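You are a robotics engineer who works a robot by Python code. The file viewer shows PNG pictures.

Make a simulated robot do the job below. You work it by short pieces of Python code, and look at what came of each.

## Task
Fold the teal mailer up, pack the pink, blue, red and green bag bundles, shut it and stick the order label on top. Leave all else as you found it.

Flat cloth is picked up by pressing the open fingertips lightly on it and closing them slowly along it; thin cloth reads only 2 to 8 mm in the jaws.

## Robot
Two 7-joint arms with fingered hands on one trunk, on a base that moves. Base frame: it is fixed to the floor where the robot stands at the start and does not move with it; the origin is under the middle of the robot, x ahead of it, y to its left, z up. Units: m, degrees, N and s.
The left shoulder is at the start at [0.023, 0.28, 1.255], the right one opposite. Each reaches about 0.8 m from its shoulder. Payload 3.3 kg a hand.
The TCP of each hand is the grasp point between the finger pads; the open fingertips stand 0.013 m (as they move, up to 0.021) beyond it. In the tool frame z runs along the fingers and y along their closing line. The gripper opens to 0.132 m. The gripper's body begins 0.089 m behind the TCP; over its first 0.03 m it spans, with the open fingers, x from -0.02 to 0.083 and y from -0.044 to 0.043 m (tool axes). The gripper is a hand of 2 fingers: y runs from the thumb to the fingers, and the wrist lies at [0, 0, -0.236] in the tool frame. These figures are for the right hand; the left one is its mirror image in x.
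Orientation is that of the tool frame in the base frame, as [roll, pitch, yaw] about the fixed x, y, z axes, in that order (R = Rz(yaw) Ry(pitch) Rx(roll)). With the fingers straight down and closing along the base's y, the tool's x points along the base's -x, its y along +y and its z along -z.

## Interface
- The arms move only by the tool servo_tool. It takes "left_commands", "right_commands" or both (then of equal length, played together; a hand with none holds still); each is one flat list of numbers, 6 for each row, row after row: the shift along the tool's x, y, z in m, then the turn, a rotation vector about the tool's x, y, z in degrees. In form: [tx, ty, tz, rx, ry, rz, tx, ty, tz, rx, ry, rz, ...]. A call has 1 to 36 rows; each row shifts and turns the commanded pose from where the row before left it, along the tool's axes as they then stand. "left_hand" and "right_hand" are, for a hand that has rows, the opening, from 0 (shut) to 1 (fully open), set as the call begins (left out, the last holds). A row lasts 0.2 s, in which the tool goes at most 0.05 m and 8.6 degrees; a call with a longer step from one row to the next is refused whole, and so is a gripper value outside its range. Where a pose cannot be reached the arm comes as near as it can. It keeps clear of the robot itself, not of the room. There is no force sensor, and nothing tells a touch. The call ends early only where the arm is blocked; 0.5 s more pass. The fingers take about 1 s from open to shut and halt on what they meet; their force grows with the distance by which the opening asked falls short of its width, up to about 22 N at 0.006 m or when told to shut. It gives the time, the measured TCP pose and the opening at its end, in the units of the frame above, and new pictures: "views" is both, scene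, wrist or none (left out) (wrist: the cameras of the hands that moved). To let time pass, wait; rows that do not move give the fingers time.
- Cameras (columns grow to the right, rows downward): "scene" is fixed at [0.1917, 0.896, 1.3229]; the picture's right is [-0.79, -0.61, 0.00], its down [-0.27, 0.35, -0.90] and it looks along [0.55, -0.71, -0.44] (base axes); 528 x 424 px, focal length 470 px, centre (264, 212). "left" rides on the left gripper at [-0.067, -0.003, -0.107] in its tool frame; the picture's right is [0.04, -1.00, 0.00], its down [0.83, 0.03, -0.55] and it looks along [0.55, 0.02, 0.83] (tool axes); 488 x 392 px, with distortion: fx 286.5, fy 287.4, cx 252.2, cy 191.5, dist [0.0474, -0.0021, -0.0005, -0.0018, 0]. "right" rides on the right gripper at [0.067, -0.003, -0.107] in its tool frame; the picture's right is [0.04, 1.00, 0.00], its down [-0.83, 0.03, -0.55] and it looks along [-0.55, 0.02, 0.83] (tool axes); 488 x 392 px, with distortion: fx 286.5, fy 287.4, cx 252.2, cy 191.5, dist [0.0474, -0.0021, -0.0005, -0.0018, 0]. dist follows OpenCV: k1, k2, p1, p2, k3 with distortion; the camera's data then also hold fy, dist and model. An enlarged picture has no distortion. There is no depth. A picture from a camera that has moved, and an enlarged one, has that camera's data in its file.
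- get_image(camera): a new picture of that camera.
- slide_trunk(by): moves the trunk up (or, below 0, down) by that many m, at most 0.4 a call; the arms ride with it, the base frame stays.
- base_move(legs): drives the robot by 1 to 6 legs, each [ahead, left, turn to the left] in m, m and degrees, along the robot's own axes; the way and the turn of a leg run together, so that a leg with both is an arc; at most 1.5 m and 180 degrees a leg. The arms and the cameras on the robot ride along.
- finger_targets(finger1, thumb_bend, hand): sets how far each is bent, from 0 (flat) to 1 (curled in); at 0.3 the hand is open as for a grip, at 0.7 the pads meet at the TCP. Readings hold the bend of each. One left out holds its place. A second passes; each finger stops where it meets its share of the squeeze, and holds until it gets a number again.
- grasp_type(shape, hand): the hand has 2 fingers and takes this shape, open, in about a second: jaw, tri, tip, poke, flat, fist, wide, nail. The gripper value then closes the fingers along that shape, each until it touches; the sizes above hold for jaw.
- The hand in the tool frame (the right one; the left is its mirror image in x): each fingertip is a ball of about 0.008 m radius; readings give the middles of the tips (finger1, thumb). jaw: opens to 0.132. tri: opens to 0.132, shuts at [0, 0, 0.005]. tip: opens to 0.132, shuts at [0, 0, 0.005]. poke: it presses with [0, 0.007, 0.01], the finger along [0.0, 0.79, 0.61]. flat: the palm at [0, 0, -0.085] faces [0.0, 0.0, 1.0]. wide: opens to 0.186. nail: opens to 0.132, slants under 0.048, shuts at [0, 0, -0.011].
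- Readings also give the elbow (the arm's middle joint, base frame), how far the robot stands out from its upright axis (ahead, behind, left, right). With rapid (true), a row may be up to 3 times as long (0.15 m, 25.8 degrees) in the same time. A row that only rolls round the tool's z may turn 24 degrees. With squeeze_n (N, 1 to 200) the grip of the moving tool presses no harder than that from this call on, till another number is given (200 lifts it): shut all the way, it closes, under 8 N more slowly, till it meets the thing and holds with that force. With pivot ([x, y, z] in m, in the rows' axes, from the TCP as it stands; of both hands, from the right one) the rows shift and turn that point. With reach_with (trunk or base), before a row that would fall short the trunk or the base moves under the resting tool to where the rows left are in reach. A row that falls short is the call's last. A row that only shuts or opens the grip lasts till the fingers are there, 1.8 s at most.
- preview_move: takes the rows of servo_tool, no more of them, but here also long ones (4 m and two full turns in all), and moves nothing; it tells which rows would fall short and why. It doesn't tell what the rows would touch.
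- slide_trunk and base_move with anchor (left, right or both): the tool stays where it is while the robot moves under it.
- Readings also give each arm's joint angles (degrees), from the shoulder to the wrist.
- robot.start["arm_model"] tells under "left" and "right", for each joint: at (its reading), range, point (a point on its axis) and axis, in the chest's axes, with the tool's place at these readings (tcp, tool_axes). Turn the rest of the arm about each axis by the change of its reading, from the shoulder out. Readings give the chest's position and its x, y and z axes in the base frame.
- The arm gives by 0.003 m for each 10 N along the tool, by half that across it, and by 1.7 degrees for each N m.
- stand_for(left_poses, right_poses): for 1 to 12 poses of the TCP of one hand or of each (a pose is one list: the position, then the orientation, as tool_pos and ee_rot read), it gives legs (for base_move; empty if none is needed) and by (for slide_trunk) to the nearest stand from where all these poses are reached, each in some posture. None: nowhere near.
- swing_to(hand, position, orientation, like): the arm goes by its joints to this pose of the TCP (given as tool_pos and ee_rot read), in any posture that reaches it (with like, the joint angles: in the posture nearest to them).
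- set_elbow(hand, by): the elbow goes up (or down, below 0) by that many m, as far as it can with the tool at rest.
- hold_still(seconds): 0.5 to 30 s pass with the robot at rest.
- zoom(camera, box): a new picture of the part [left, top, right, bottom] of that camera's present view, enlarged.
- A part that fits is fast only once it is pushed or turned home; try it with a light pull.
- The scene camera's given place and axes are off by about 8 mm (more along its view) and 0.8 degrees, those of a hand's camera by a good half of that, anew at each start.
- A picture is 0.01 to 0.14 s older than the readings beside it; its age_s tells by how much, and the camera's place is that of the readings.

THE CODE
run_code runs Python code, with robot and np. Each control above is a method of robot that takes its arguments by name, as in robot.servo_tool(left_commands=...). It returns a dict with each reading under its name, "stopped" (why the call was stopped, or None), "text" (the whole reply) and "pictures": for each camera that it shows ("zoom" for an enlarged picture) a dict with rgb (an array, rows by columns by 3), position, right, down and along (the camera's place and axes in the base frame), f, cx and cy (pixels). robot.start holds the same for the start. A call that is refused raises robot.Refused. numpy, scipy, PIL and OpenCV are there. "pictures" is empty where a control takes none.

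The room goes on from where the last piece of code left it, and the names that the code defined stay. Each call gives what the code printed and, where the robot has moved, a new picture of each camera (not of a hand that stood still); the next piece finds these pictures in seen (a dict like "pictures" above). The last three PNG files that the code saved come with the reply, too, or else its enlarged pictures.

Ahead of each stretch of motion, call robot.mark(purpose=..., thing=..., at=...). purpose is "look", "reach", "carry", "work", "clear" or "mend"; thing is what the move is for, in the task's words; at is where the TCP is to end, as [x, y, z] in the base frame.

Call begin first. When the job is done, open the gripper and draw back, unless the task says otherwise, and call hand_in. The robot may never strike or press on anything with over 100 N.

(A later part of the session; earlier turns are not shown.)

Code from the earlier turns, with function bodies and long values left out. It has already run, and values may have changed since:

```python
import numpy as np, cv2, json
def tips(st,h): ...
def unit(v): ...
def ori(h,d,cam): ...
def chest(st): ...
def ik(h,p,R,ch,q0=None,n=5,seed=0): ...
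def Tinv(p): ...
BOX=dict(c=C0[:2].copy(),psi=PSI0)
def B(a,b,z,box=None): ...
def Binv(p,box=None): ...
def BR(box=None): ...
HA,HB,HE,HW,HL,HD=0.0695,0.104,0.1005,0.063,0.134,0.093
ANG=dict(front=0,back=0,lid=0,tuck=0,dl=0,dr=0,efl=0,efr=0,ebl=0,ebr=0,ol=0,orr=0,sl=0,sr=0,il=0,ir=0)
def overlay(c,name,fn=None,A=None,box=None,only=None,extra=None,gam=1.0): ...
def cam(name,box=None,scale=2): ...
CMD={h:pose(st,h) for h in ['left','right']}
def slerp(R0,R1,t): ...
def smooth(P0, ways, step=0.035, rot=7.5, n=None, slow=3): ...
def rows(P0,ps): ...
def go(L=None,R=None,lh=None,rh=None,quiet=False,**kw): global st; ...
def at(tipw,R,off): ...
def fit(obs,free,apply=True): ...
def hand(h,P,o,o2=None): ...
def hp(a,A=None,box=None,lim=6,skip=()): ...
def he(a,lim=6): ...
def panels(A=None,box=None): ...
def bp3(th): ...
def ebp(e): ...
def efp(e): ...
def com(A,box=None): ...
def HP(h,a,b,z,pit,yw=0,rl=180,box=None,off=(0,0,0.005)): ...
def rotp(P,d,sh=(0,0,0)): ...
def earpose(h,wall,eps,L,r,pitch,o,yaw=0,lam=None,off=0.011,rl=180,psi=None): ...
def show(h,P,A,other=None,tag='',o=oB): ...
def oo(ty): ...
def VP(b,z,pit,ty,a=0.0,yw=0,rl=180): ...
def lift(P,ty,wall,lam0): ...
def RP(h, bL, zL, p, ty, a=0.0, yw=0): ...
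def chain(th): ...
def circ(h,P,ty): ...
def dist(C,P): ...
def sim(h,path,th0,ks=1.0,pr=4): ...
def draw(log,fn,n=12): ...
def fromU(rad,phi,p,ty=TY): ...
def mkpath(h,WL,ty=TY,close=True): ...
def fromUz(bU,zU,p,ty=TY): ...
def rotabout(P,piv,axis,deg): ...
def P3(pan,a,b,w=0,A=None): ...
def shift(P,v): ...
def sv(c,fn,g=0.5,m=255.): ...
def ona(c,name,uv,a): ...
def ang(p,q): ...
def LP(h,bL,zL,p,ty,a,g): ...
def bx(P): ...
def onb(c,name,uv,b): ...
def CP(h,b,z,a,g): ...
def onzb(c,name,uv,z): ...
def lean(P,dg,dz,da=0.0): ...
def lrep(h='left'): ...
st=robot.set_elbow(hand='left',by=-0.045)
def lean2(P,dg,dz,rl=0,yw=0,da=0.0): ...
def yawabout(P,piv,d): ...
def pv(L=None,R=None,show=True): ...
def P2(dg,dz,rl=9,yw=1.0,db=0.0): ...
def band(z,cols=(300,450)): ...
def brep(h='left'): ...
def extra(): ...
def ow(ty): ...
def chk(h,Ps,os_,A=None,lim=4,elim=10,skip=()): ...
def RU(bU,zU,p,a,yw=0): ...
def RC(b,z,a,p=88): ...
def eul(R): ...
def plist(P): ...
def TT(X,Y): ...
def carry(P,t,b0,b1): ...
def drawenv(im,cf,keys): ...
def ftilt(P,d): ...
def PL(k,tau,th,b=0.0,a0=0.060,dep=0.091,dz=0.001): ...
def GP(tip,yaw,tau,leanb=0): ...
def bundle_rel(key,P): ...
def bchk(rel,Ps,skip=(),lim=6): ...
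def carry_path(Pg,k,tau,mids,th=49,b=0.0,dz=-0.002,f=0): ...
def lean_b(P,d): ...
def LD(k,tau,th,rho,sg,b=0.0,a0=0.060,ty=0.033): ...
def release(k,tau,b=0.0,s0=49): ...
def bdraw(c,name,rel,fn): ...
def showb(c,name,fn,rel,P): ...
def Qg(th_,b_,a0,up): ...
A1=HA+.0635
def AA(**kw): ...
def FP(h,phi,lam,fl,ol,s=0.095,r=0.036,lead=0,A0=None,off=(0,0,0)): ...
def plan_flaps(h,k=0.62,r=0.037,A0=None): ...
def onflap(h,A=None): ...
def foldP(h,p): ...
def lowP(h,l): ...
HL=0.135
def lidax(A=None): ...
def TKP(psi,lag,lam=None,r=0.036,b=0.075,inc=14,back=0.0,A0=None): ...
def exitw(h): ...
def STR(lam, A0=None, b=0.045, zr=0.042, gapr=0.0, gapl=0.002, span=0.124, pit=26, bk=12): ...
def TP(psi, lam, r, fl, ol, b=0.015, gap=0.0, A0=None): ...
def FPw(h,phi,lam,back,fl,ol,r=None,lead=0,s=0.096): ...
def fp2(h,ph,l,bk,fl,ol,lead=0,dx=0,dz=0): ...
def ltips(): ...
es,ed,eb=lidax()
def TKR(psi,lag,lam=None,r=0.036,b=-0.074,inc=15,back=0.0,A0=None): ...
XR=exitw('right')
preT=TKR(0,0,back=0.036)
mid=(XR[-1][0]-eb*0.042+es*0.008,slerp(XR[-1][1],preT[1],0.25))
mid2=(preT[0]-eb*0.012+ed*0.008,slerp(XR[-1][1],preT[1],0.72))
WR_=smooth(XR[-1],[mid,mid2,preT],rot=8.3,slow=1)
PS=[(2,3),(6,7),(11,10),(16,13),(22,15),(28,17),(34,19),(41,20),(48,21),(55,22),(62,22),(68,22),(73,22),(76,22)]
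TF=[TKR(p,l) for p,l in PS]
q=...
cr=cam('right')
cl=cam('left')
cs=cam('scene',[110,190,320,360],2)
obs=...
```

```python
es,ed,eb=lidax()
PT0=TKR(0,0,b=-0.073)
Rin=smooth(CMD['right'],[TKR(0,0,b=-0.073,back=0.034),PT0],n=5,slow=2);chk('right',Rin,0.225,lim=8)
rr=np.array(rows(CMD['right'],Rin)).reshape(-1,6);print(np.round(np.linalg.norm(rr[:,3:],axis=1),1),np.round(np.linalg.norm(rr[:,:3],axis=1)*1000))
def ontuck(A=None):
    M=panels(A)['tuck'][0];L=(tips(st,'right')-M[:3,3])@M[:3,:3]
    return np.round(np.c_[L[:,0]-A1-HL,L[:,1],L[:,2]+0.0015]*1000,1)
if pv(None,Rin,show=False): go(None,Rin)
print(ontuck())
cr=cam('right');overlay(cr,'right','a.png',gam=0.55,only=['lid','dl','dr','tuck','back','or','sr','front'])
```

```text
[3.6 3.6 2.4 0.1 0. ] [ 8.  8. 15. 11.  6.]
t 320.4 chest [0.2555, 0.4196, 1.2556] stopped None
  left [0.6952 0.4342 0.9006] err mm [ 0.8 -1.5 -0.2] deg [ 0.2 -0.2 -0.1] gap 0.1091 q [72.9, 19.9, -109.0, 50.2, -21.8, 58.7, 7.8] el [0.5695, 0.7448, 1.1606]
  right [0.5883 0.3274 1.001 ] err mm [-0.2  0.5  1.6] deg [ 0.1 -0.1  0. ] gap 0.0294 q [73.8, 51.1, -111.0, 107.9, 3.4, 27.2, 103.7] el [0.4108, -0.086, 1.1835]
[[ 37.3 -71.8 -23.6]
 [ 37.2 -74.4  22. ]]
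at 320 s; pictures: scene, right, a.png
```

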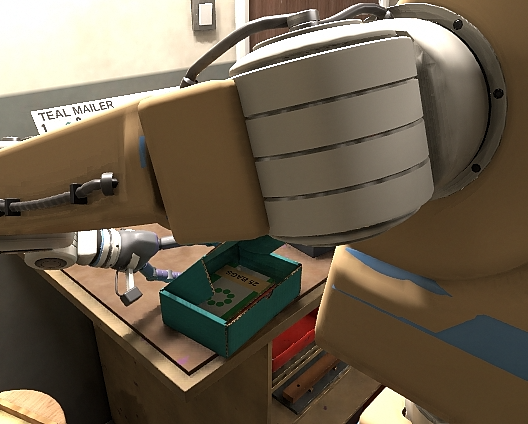

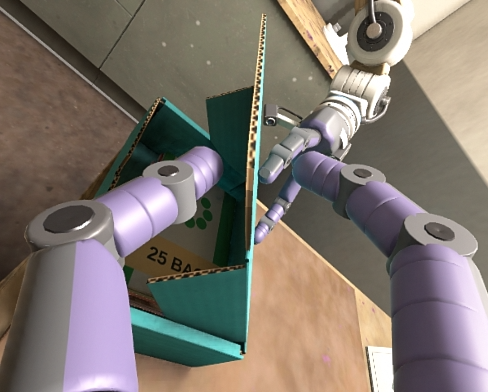

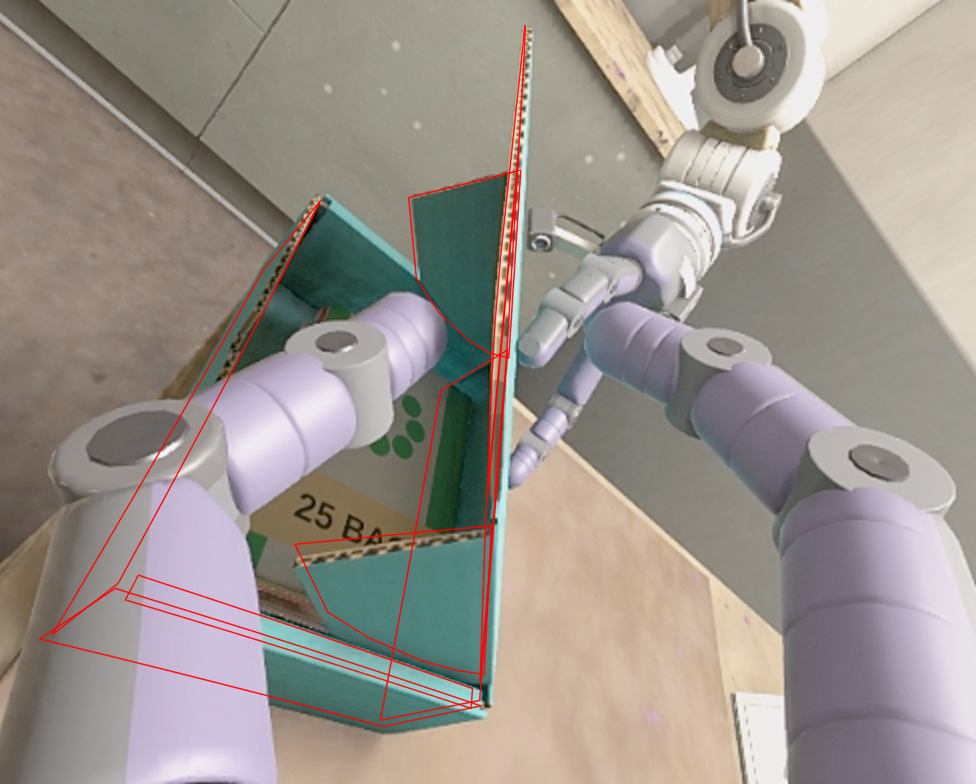

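```python
lamS=ANG['lid']
PS=[(2,3),(6,7),(11,10),(16,13),(22,15),(28,17),(34,19),(41,20),(48,21),(55,22),(62,22),(68,22),(73,22),(76,22)]
TF=[TKR(p,l,lam=lamS+1.5*p/76,b=-0.073) for p,l in PS]
SPN=0.136;oL=oo(SPN/2)
S2,x=STR(lamS+1.5,b=0.045,gapr=0.001,gapl=0.0005,span=SPN);print(x)
S2a,_=STR(lamS+1.5,b=0.045,gapr=0.008,gapl=0.006,span=SPN)
LS=smooth(CMD['left'],[shift(CMD['left'],-ed*0.004),S2a,S2],n=10,slow=3)
chk('left',LS,oL,A=AA(lid=lamS+1),lim=2)
if pv(LS,TF):
    robot.mark(purpose='work',thing='tuck flap of the mailer lid',at=[float(x) for x in TF[-1][0]])
    go(None,[CMD['right']],rh=0.0,squeeze_n=20,quiet=True);print(ontuck(),st['right_finger_gap'])
    go(LS[:7],TF[:7],lh=oL,squeeze_n=200)
Am=AA(tuck=34,lid=lamS+0.7)
print(ontuck(Am));ltips()
cr=cam('right');overlay(cr,'right','a.png',A=Am,gam=0.55,only=['lid','dl','dr','tuck','back','or','sr','front'])
cs=cam('scene',[110,190,320,360],2);overlay(cs,'scene','c.png',A=Am,gam=0.7,only=['dl','dr','ol','front','or','lid','tuck'])
```

```text
[0.1077 0.0099]
   left 7 [('lid', 'f1 tip', 1)] []
   left 8 [('lid', 'f1 tip', 0)] []
   left 9 [('back', 'th l1', 1), ('lid', 'f1 tip', 0)] []
14 rows | ['every row is in reach']
[[ 37.5 -72.4  -5.5]
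 [ 37.  -73.7   7.5]] 0.0006
t 325.1 chest [0.255, 0.4211, 1.2531] stopped None
  left [0.6829 0.4357 0.9079] err mm [-1.1 -2.4  0.8] deg [ 0.3 -0.6 -0. ] gap 0.1177 q [70.6, 29.6, -101.2, 68.0, -23.1, 43.4, 13.4] el [0.5577, 0.7948, 1.1562]
  right [0.5758 0.3274 0.9798] err mm [-1.3  0.8  0.4] deg [0.3 0.1 0.2] gap 0.0008 q [74.9, 49.6, -118.9, 107.1, 10.4, 27.2, 49.0] el [0.42, -0.0841, 1.1858]
[[ 39.6 -72.2  -6. ]
 [ 34.7 -74.8   7.4]]
lid tip s,b,gap [105.4   7.9   0.2] rear z,b,gap [43.6 41.7  8.4]
at 325 s; pictures: scene, right, left, a.png, c.png
```

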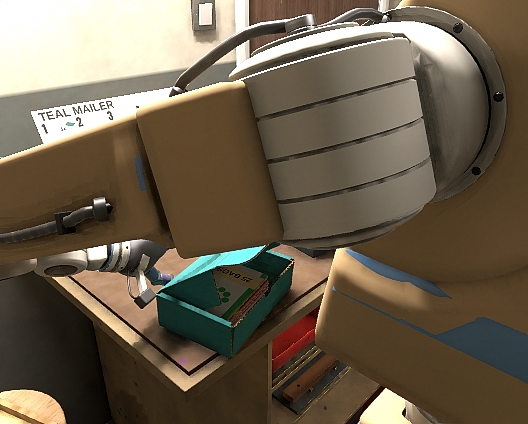

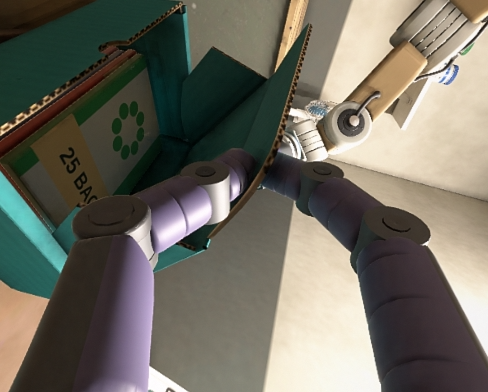

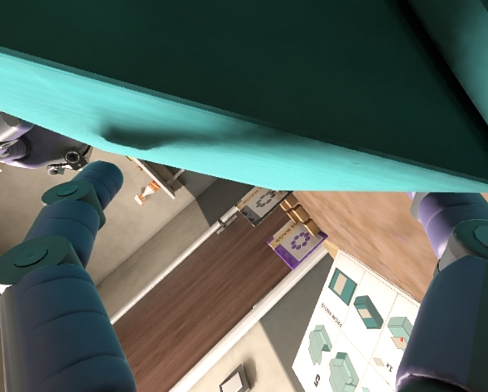

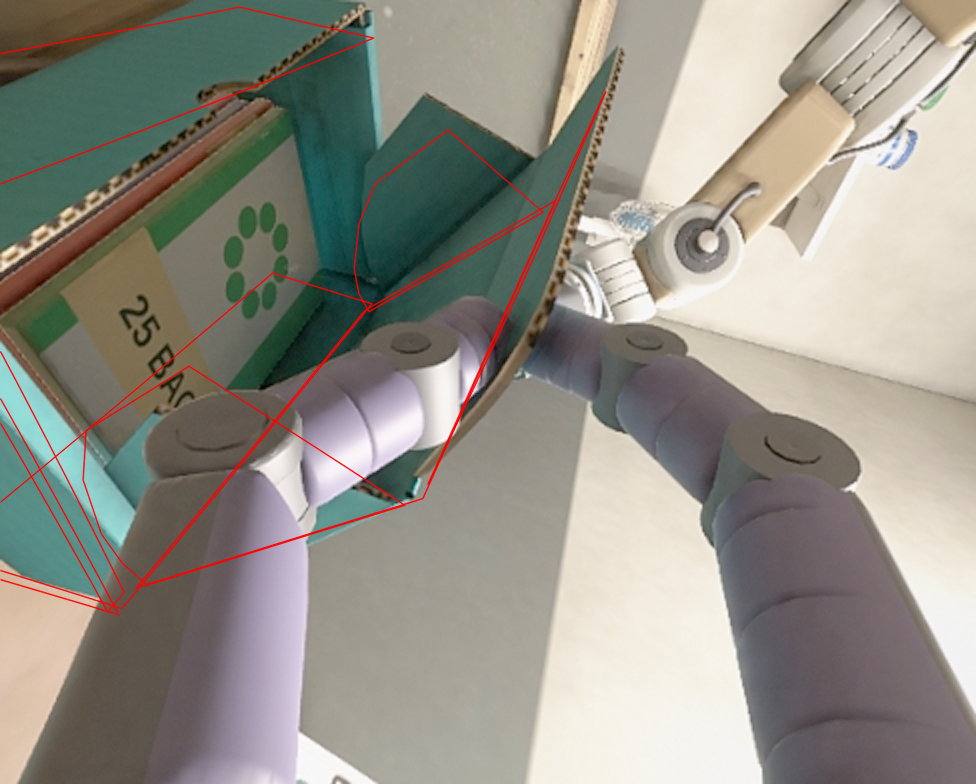

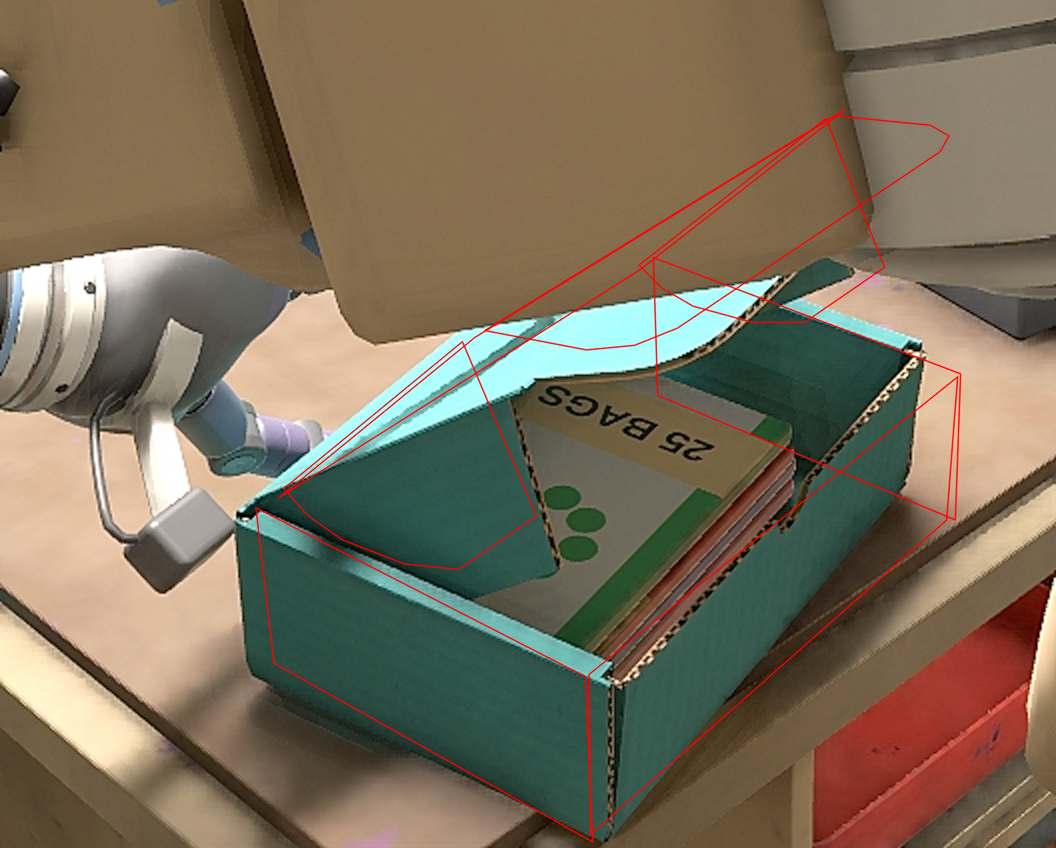

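```python
cl=cam('left');sv(cl,'b.png',0.6)
obs=[('scene',cs,(237,518),'ol',(0.0705,0.1675,-0.003)),('scene',cs,(250,668),'ol',(0.0705,HB,-0.003)),('scene',cs,(603,685),'ol',(-0.0705,0.1675,-0.003)),('scene',cs,(603,842),'ol',(-0.0705,HB,-0.003)),
('scene',cs,(620,685),'front',(-HA-HW,HE,-0.0015)),('scene',cs,(920,355),'front',(-HA-HW,-HE,-0.0015)),('scene',cs,(905,488),'front',(-HA,-HE,-0.003)),('scene',cs,(531,385),'lid',(A1+HL,HD,-0.0015)),('scene',cs,(556,568),'dl',(0.242,0.147,-0.0015)),('scene',cs,(852,272),'dr',(0.242,-0.147,-0.0015)),
('scene',cs,(700,352),'tuck',(A1+HL+0.057,0.070,-0.0015)),
('right',cr,(413,490),'lid',(A1+HL,-HD,-0.0015)),('right',cr,(427,96),'dl',(0.242,0.147,-0.0015)),('right',cr,(362,10),'front',(-HA-HW,HE,-0.0015)),('right',cr,(620,48),'tuck',(A1+HL+0.057,0.070,-0.0015)),('right',cr,(372,282),'back',(A1,HE,-0.0015))]
SAVE=(dict(ANG),dict(c=BOX['c'].copy(),psi=BOX['psi']))
ANG.update(tuck=25,tilt=-2,roll=1,dl=87,dr=87)
fit(obs,['x','y','psi','tilt','roll','dz','lid','tuck'])
print(ontuck());ltips()
for a,b in [(-0.071,0.106),(-0.071,-0.106),(0.071,0.106),(0.071,-0.106),(0,0)]: print(np.round(Tinv(P3('base',a,b,-0.003)),4))
overlay(cr,'right','a.png',gam=0.55,only=['lid','dl','dr','tuck','back','or','sr','front']);overlay(cl,'left','b.png',gam=0.55,only=['lid','dl','tuck','back','ol','sl']);overlay(cs,'scene','c.png',gam=0.7,only=['dl','dr','ol','front','or','lid','tuck'])
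```

```text
delta {'x': np.float64(11.0), 'y': np.float64(4.0), 'psi': np.float64(7.2), 'tilt': np.float64(-2.3), 'roll': np.float64(-2.6), 'dz': np.float64(-2.7), 'lid': np.float64(6.2), 'tuck': np.float64(-9.3)} res mm [-1.3  1.  -1.8  1.3  1.   1.7 -0.   1.3 -0.3 -0.4  0.8 -1.1  0.5  0.5 -2.3  0.6  0.9  0.2  3.4 -0.9  6.8 -3.5 -0.1  0.6 -0.1 -0.3  0.2  4.2 -0.5
 -0.1 12.8  4.1]
{'c': array([0.6462, 0.4098]), 'psi': np.float64(8.48749433241034)} [ 0.0693 -0.1448  0.    ] {'front': 87.9, 'back': 88.7, 'lid': 51.4, 'tuck': 15.7, 'dl': 87.0, 'dr': 87.0, 'efl': 90.0, 'efr': 90.0, 'ebl': 90.0, 'ebr': 90.0, 'ol': 90.1, 'orr': 90.3, 'sl': 90.0, 'sr': 90.0, 'il': 90.0, 'ir': 90.0, 'tilt': -4.3, 'roll': -1.6, 'dz': -2.7}
[[ 41.4 -71.2  -5. ]
 [ 34.9 -73.6   7.6]]
lid tip s,b,gap [100.1   0.9   7.8] rear z,b,gap [32.8 27.1  4.7]
[-0.0254 -0.0593  0.8073]
[ 0.0258 -0.2649  0.8131]
[ 0.112  -0.0248  0.8179]
[ 0.1631 -0.2305  0.8237]
[ 0.0689 -0.1449  0.8155]
at 325 s; pictures: a.png, b.png, c.png
```

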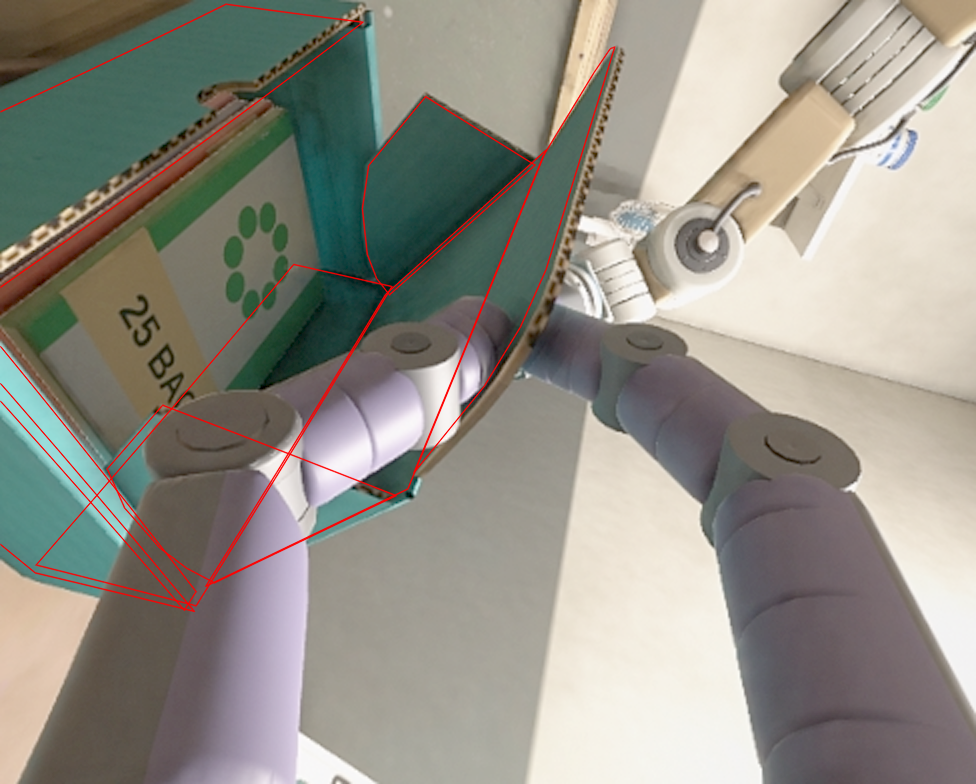

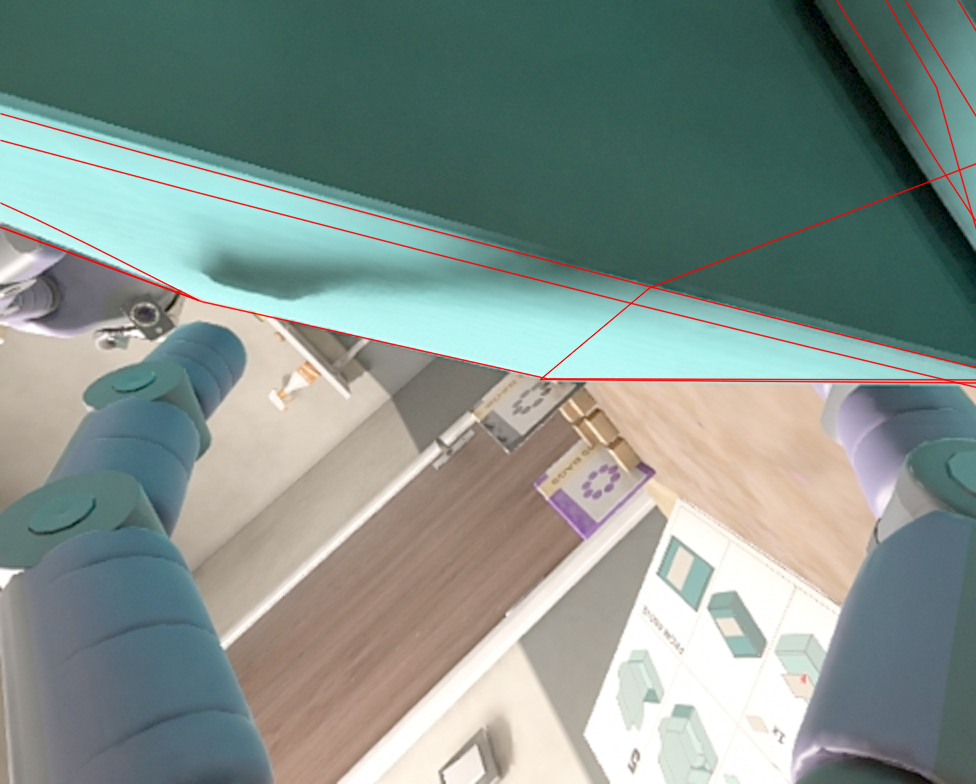

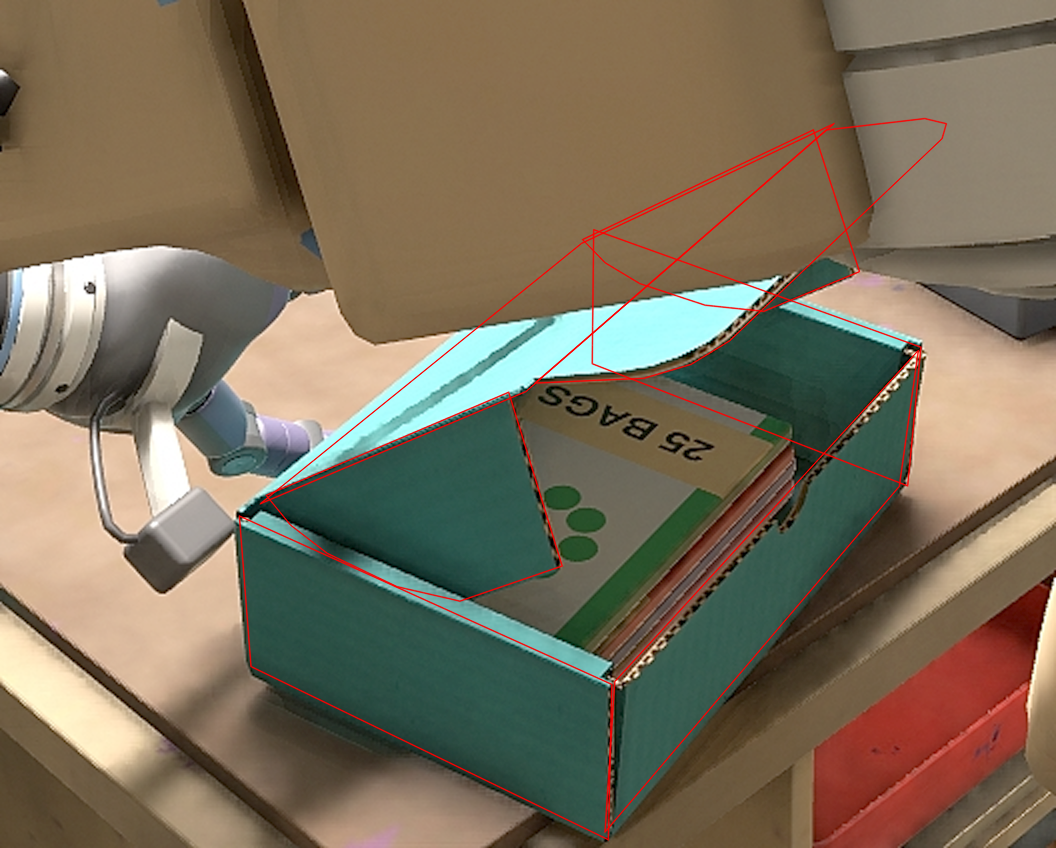

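```python
tc=CMD['right'][0]+CMD['right'][1]@np.array([0,0,0.005]);ebx=BR()@np.array([0,1.,0])
UN=[rotabout(CMD['right'],tc,ebx,a) for a in [5,10,15,19,22]]
def HOLD(b=0.096,z=0.03,pit=24,box=None,a=0.0): return HP('left',a,b,z,pit,0,180,box=box,off=(0,0,0.001))
tL=-CMD['left'][1][:,2]
Hpre=HOLD(b=0.145,z=0.05)
WL_=smooth(CMD['left'],[shift(CMD['left'],tL*0.06+BR()@np.array([0.004,0,0])),(CMD['left'][0]+tL*0.115+np.array([0,0.005,-0.015]),slerp(CMD['left'][1],Hpre[1],0.2)),Hpre],n=12,slow=2)
chk('left',WL_,oL,lim=8,elim=8);chk('left',[Hpre],1.4,lim=12)
Aflat=AA(tilt=0,roll=0,dz=0,lid=56,tuck=3);print('flat');chk('left',WL_,oL,A=Aflat,lim=8,elim=8)
rr=np.array(rows(CMD['left'],WL_)).reshape(-1,6);print(np.round(np.linalg.norm(rr[:,3:],axis=1),1),np.round(np.linalg.norm(rr[:,:3],axis=1)*1000))
print(np.round(UN[-1][1][:,1],2),np.round(CMD['right'][1][:,1],2),np.round(-panels()['tuck'][0][:3,2],2))
print(pv(WL_+[HOLD()],UN))
```

```text
flat
[0.  0.8 3.8 5.9 6.  6.  6.  6.  6.  6.  4.  2. ] [28. 28. 28. 24. 14. 16. 16. 16. 16. 16. 11.  5.]
[0.23 0.29 0.93] [-0.13  0.23  0.96] [0.33 0.07 0.94]
13 rows | ['every row is in reach']
True
at 325 s; pictures: scene
```

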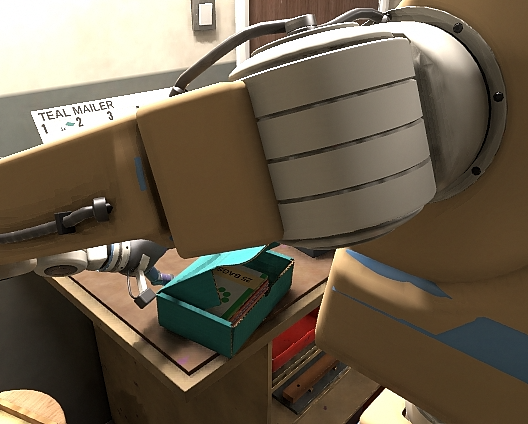

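```python
def Rroll(absang,inc_s=0,inc_n=0):
    a=np.radians(absang);u=BR()@np.array([-np.sin(a),0,np.cos(a)]);n=BR()@np.array([np.cos(a),0,np.sin(a)]);e=BR()@np.array([0,1.,0])
    t=unit(-e+np.tan(np.radians(inc_s))*u+np.tan(np.radians(inc_n))*n)
    return ori('right',-t,u)
UN=smooth(CMD['right'],[at(tc,Rroll(72,14,2),[0,0,0.005])],n=6,slow=2)
UN=[at(tc,P[1],[0,0,0.005]) for P in UN]
rr=np.array(rows(CMD['right'],UN)).reshape(-1,6);print(np.round(np.linalg.norm(rr[:,3:],axis=1),1))
robot.mark(purpose='mend',thing='teal mailer (settle it and clamp its left end)',at=[float(x) for x in HOLD()[0]])
if pv(WL_,UN,show=False):
    if go(WL_,UN):
        st=robot.grasp_type(shape='wide',hand='left');print(st['left_fingertips'],st['left_finger_gap'],st['stopped'])
cr=cam('right');cl=cam('left');cs=cam('scene',[110,190,320,360],2)
sv(cr,'a.png',0.55);sv(cl,'b.png',0.55);sv(cs,'c.png',0.7)
```

```text
[5.4 5.4 5.4 5.4 3.6 1.8]
t 328.6 chest [0.252, 0.4228, 1.2558] stopped None
  left [0.6249 0.5518 0.863 ] err mm [ 0.2 -2.3 -0.6] deg [-0.1 -0.3  0.1] gap 0.1177 q [57.9, 57.2, -109.2, 95.0, 4.2, 26.4, -41.3] el [0.4656, 0.9166, 1.1498]
  right [0.5757 0.3276 0.9801] err mm [-1.6  1.1  1.2] deg [-0.  -0.3 -0.1] gap 0.0015 q [67.6, 47.9, -113.5, 99.8, 12.4, 36.8, 73.9] el [0.4142, -0.0751, 1.1599]
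[[-0.0007, 0.1007, -0.0114], [0.0006, -0.1015, -0.015]] 0.1834 None
at 330 s; pictures: scene, right, left, a.png, b.png, c.png
```

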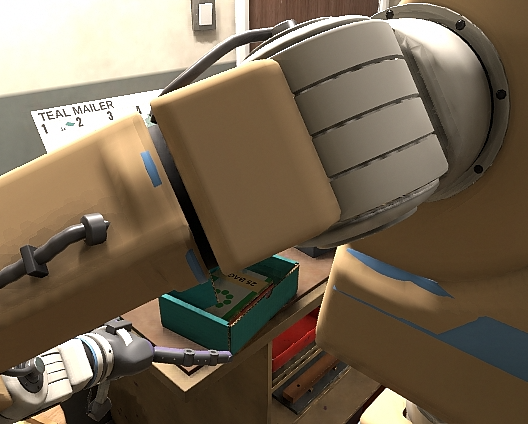

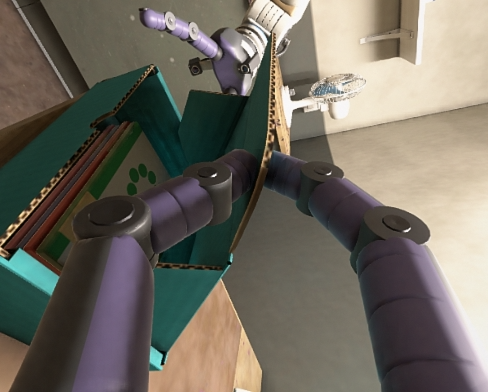

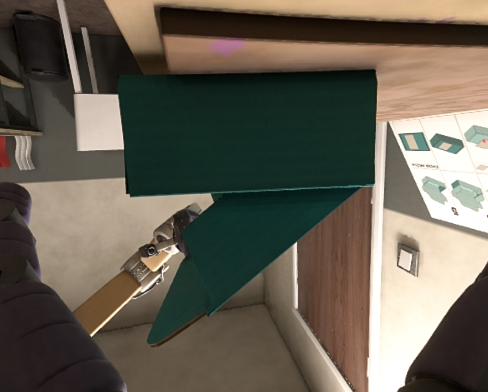

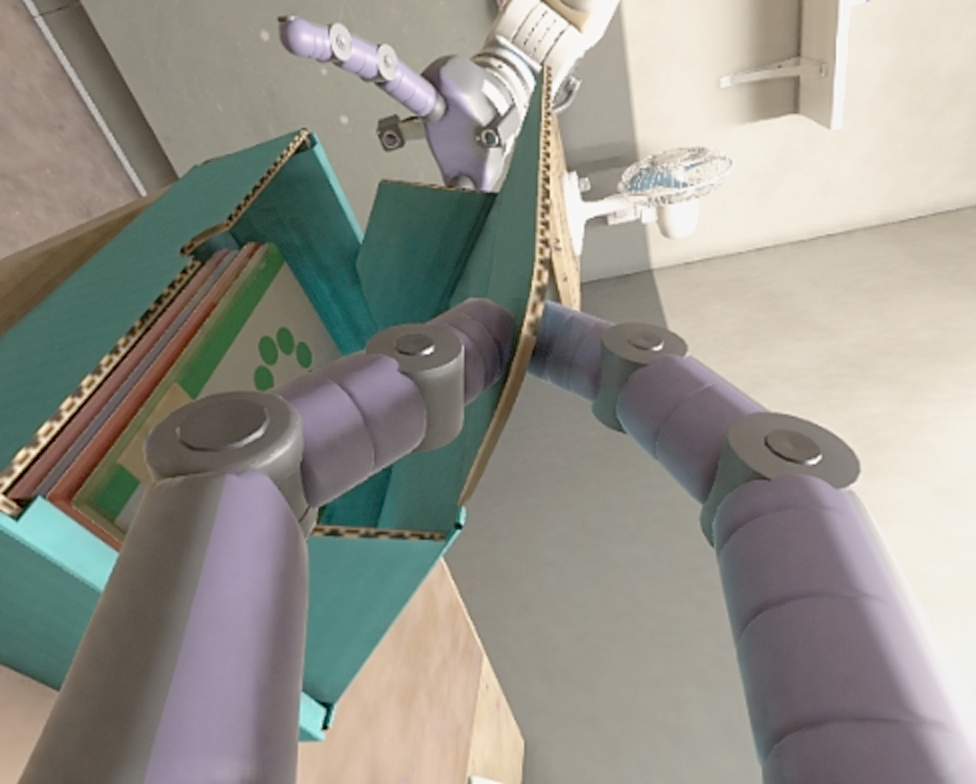

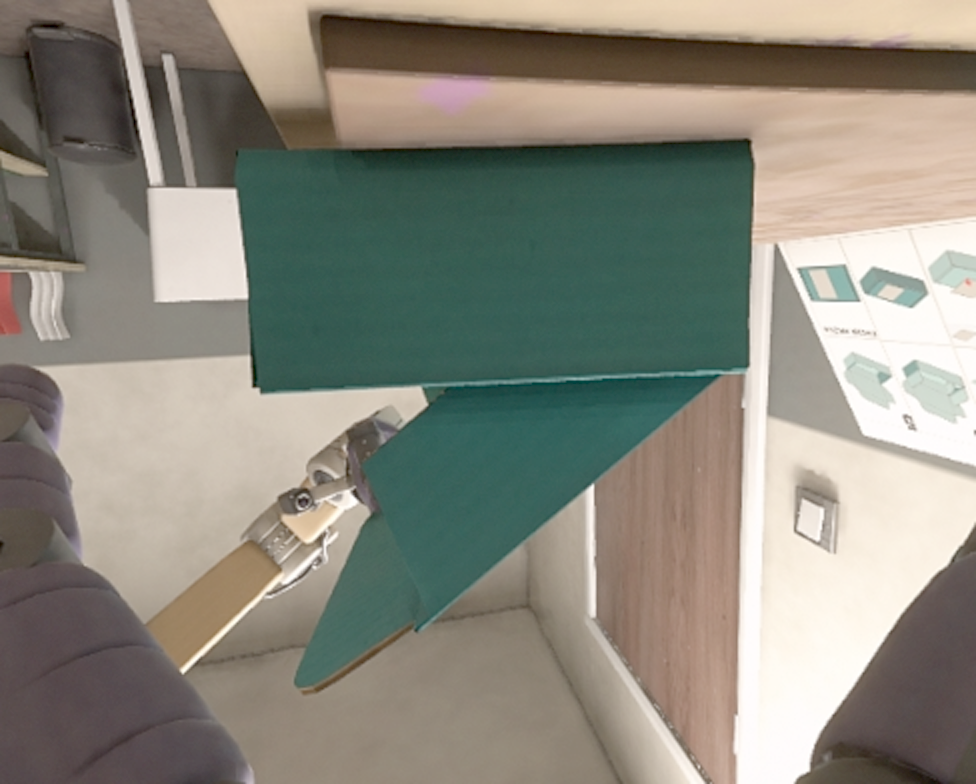

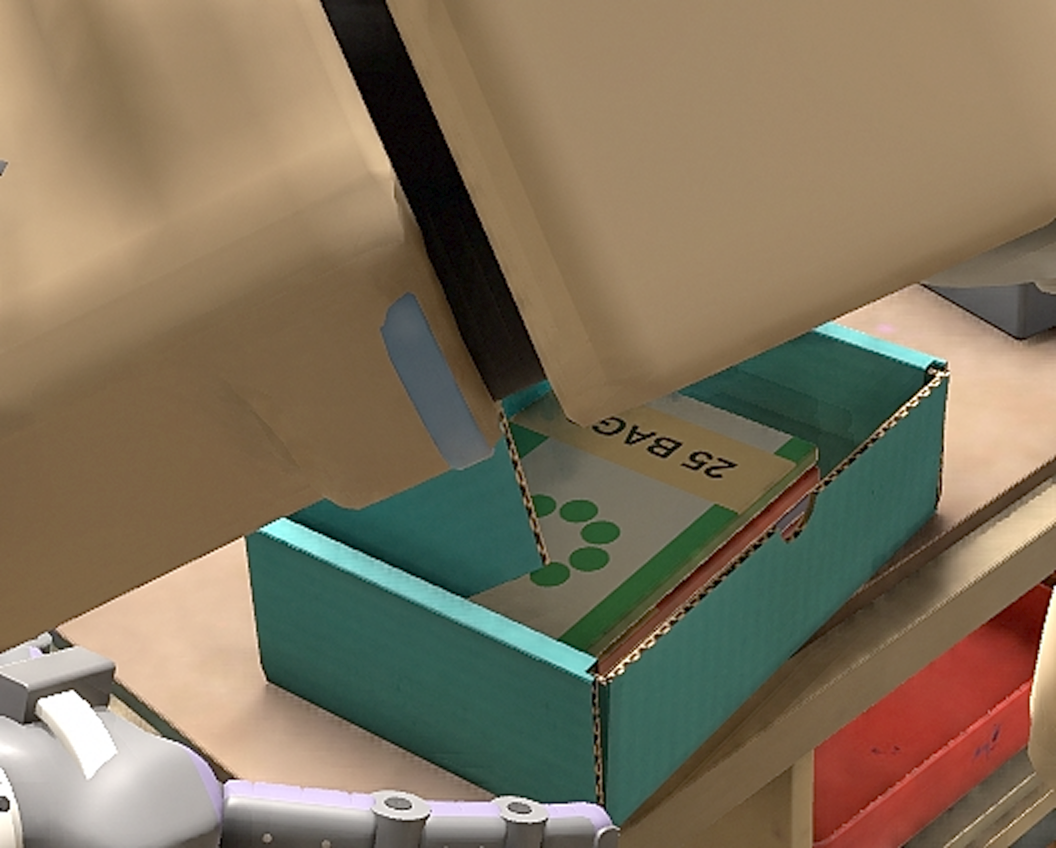

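```python
obs=[('left',cl,(237,150),'ol',(-0.0705,HB,-0.003)),('left',cl,(751,141),'ol',(0.0705,HB,-0.003)),('left',cl,(260,389),'ol',(-0.0705,0.1675,-0.003)),('left',cl,(748,370),'ol',(0.0705,0.1675,-0.003)),('left',cl,(418,628),'lid',(A1+HL,HD,-0.0015)),('left',cl,(365,464),'dl',(0.242,0.147,-0.003)),('left',cl,(300,688),'tuck',(A1+HL+0.057,0.070,-0.0015)),
('right',cr,(460,520),'lid',(A1+HL,-HD,-0.0015)),('right',cr,(320,740),'or',(0.0705,-0.1675,-0.003)),('right',cr,(5,505),'front',(-HA-HW,-HE,-0.0015)),('right',cr,(303,133),'front',(-HA-HW,HE,-0.0015)),('right',cr,(381,182),'dl',(0.242,0.147,-0.0015)),('right',cr,(546,68),'tuck',(A1+HL+0.057,0.070,-0.0015)),
('scene',cs,(266,680),'ol',(0.0705,HB,-0.003)),('scene',cs,(592,680),'ol',(-0.0705,0.1675,-0.003)),('scene',cs,(607,682),'front',(-HA-HW,HE,-0.0015)),('scene',cs,(942,370),'front',(-HA-HW,-HE,-0.0015)),('scene',cs,(935,512),'front',(-HA,-HE,-0.003)),('scene',cs,(546,563),'dl',(0.242,0.147,-0.0015))]
ANG.update(tilt=0,roll=0,dz=0,lid=54,tuck=6)
fit(obs,['x','y','psi','lid','tuck','front','back','dl'])
print(ontuck())
for a,b in [(-0.071,0.106),(-0.071,-0.106),(0.071,0.106),(0.071,-0.106),(0,0)]: print(np.round(Tinv(P3('base',a,b,-0.003)),4))
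overlay(cr,'right','a.png',gam=0.55,only=['lid','dl','dr','tuck','back','or','sr','front']);overlay(cl,'left','b.png',gam=0.55,only=['lid','dl','tuck','back','ol','sl'])
```

```text
delta {'x': np.float64(-9.1), 'y': np.float64(-2.3), 'psi': np.float64(-3.6), 'lid': np.float64(1.0), 'tuck': np.float64(-1.2), 'front': np.float64(0.7), 'back': np.float64(-2.1), 'dl': np.float64(1.3)} res mm [-1.4  2.5  3.3 -0.   0.7  2.7  1.5  0.8  1.2  2.7  0.2  1.6  1.3 -0.  -2.2  2.5  0.3 -0.7 -1.3 -0.3  0.9  1.6 -2.4 -0.2 -0.3 -0.8 -0.7  1.   1.4
  0.9  0.4 -1.8  0.6 -1.   1.3  0.   0.8  0.7]
{'c': array([0.6371, 0.4075]), 'psi': np.float64(4.881017526562883)} [ 0.0604 -0.148   0.    ] {'front': 88.6, 'back': 86.6, 'lid': 55.0, 'tuck': 4.8, 'dl': 88.3, 'dr': 87.0, 'efl': 90.0, 'efr': 90.0, 'ebl': 90.0, 'ebr': 90.0, 'ol': 90.1, 'orr': 90.3, 'sl': 90.0, 'sr': 90.0, 'il': 90.0, 'ir': 90.0}
[[ 42.2 -70.6  -3.8]
 [ 39.1 -71.5   8.7]]
[-0.0287 -0.0567  0.8102]
[ 0.0099 -0.2651  0.8102]
[ 0.1109 -0.0308  0.8102]
[ 0.1495 -0.2393  0.8102]
[ 0.0604 -0.148   0.8102]
at 330 s; pictures: a.png, b.png
```

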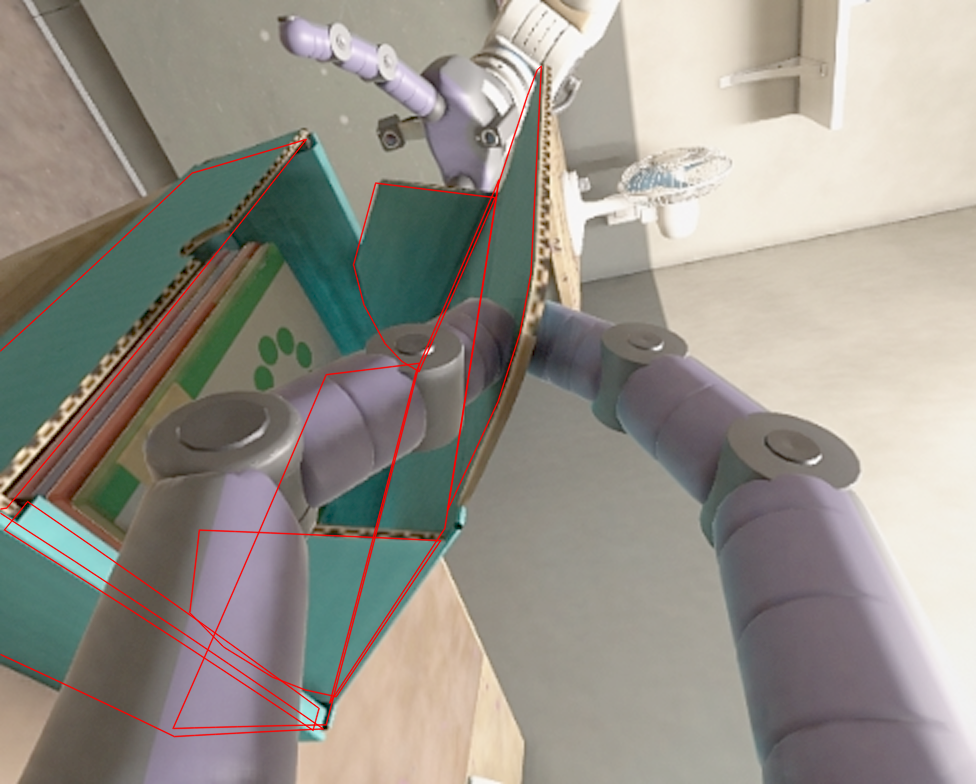

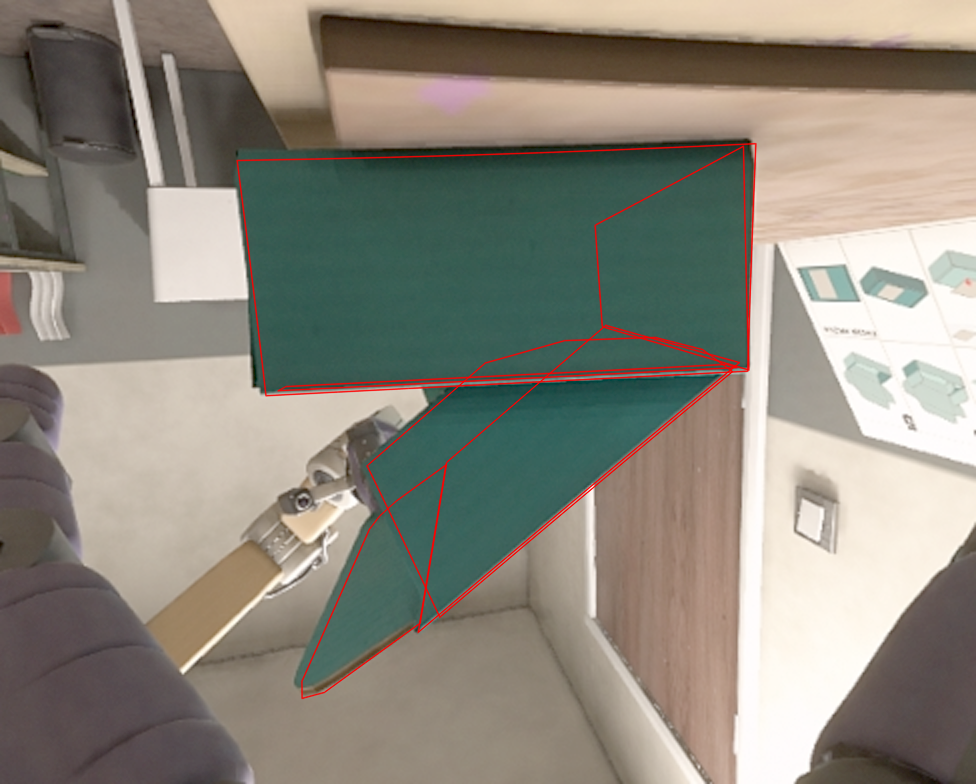

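```python
H1=HOLD(b=0.094,z=0.027)
Lin=smooth(CMD['left'],[H1],n=4,slow=2);chk('left',Lin,1.38,lim=10)
if pv(Lin,None,show=False):
    if go(Lin,None,quiet=True): go([H1],None,lh=0.5,squeeze_n=16)
print(np.round([Binv(t) for t in tips(st,'left')],4),st['left_fingertips'])
cr=cam('right');cl=cam('left');cs=cam('scene',[110,210,320,380],2)
overlay(cr,'right','a.png',gam=0.55,only=['lid','dl','dr','tuck','back','or','sr','front']);overlay(cl,'left','b.png',gam=0.55,only=['lid','dl','tuck','back','ol','sl']);overlay(cs,'scene','c.png',gam=0.7,only=['ol','front','or'])
```

```text
t 332.2 chest [0.2518, 0.4228, 1.2559] stopped None
  left [0.6294 0.5012 0.8392] err mm [ 0.4 -0.9 -1.4] deg [ 0.  -0.3 -0. ] gap 0.1409 q [56.2, 46.6, -108.1, 87.1, 3.1, 26.3, -41.4] el [0.4913, 0.8735, 1.1239]
  right [0.5753 0.3274 0.9802] err mm [-2.   0.9  1.3] deg [-0.  -0.2  0. ] gap 0.0007 q [67.6, 48.0, -113.5, 99.9, 12.4, 36.9, 73.9] el [0.4142, -0.0751, 1.1599]
[[-0.0762  0.0915  0.0246]
 [ 0.0796  0.0925  0.0257]] [[0.0001, 0.0765, 0.0027], [-0.0001, -0.0793, 0.0016]]
at 332 s; pictures: scene, left, a.png, b.png, c.png
```

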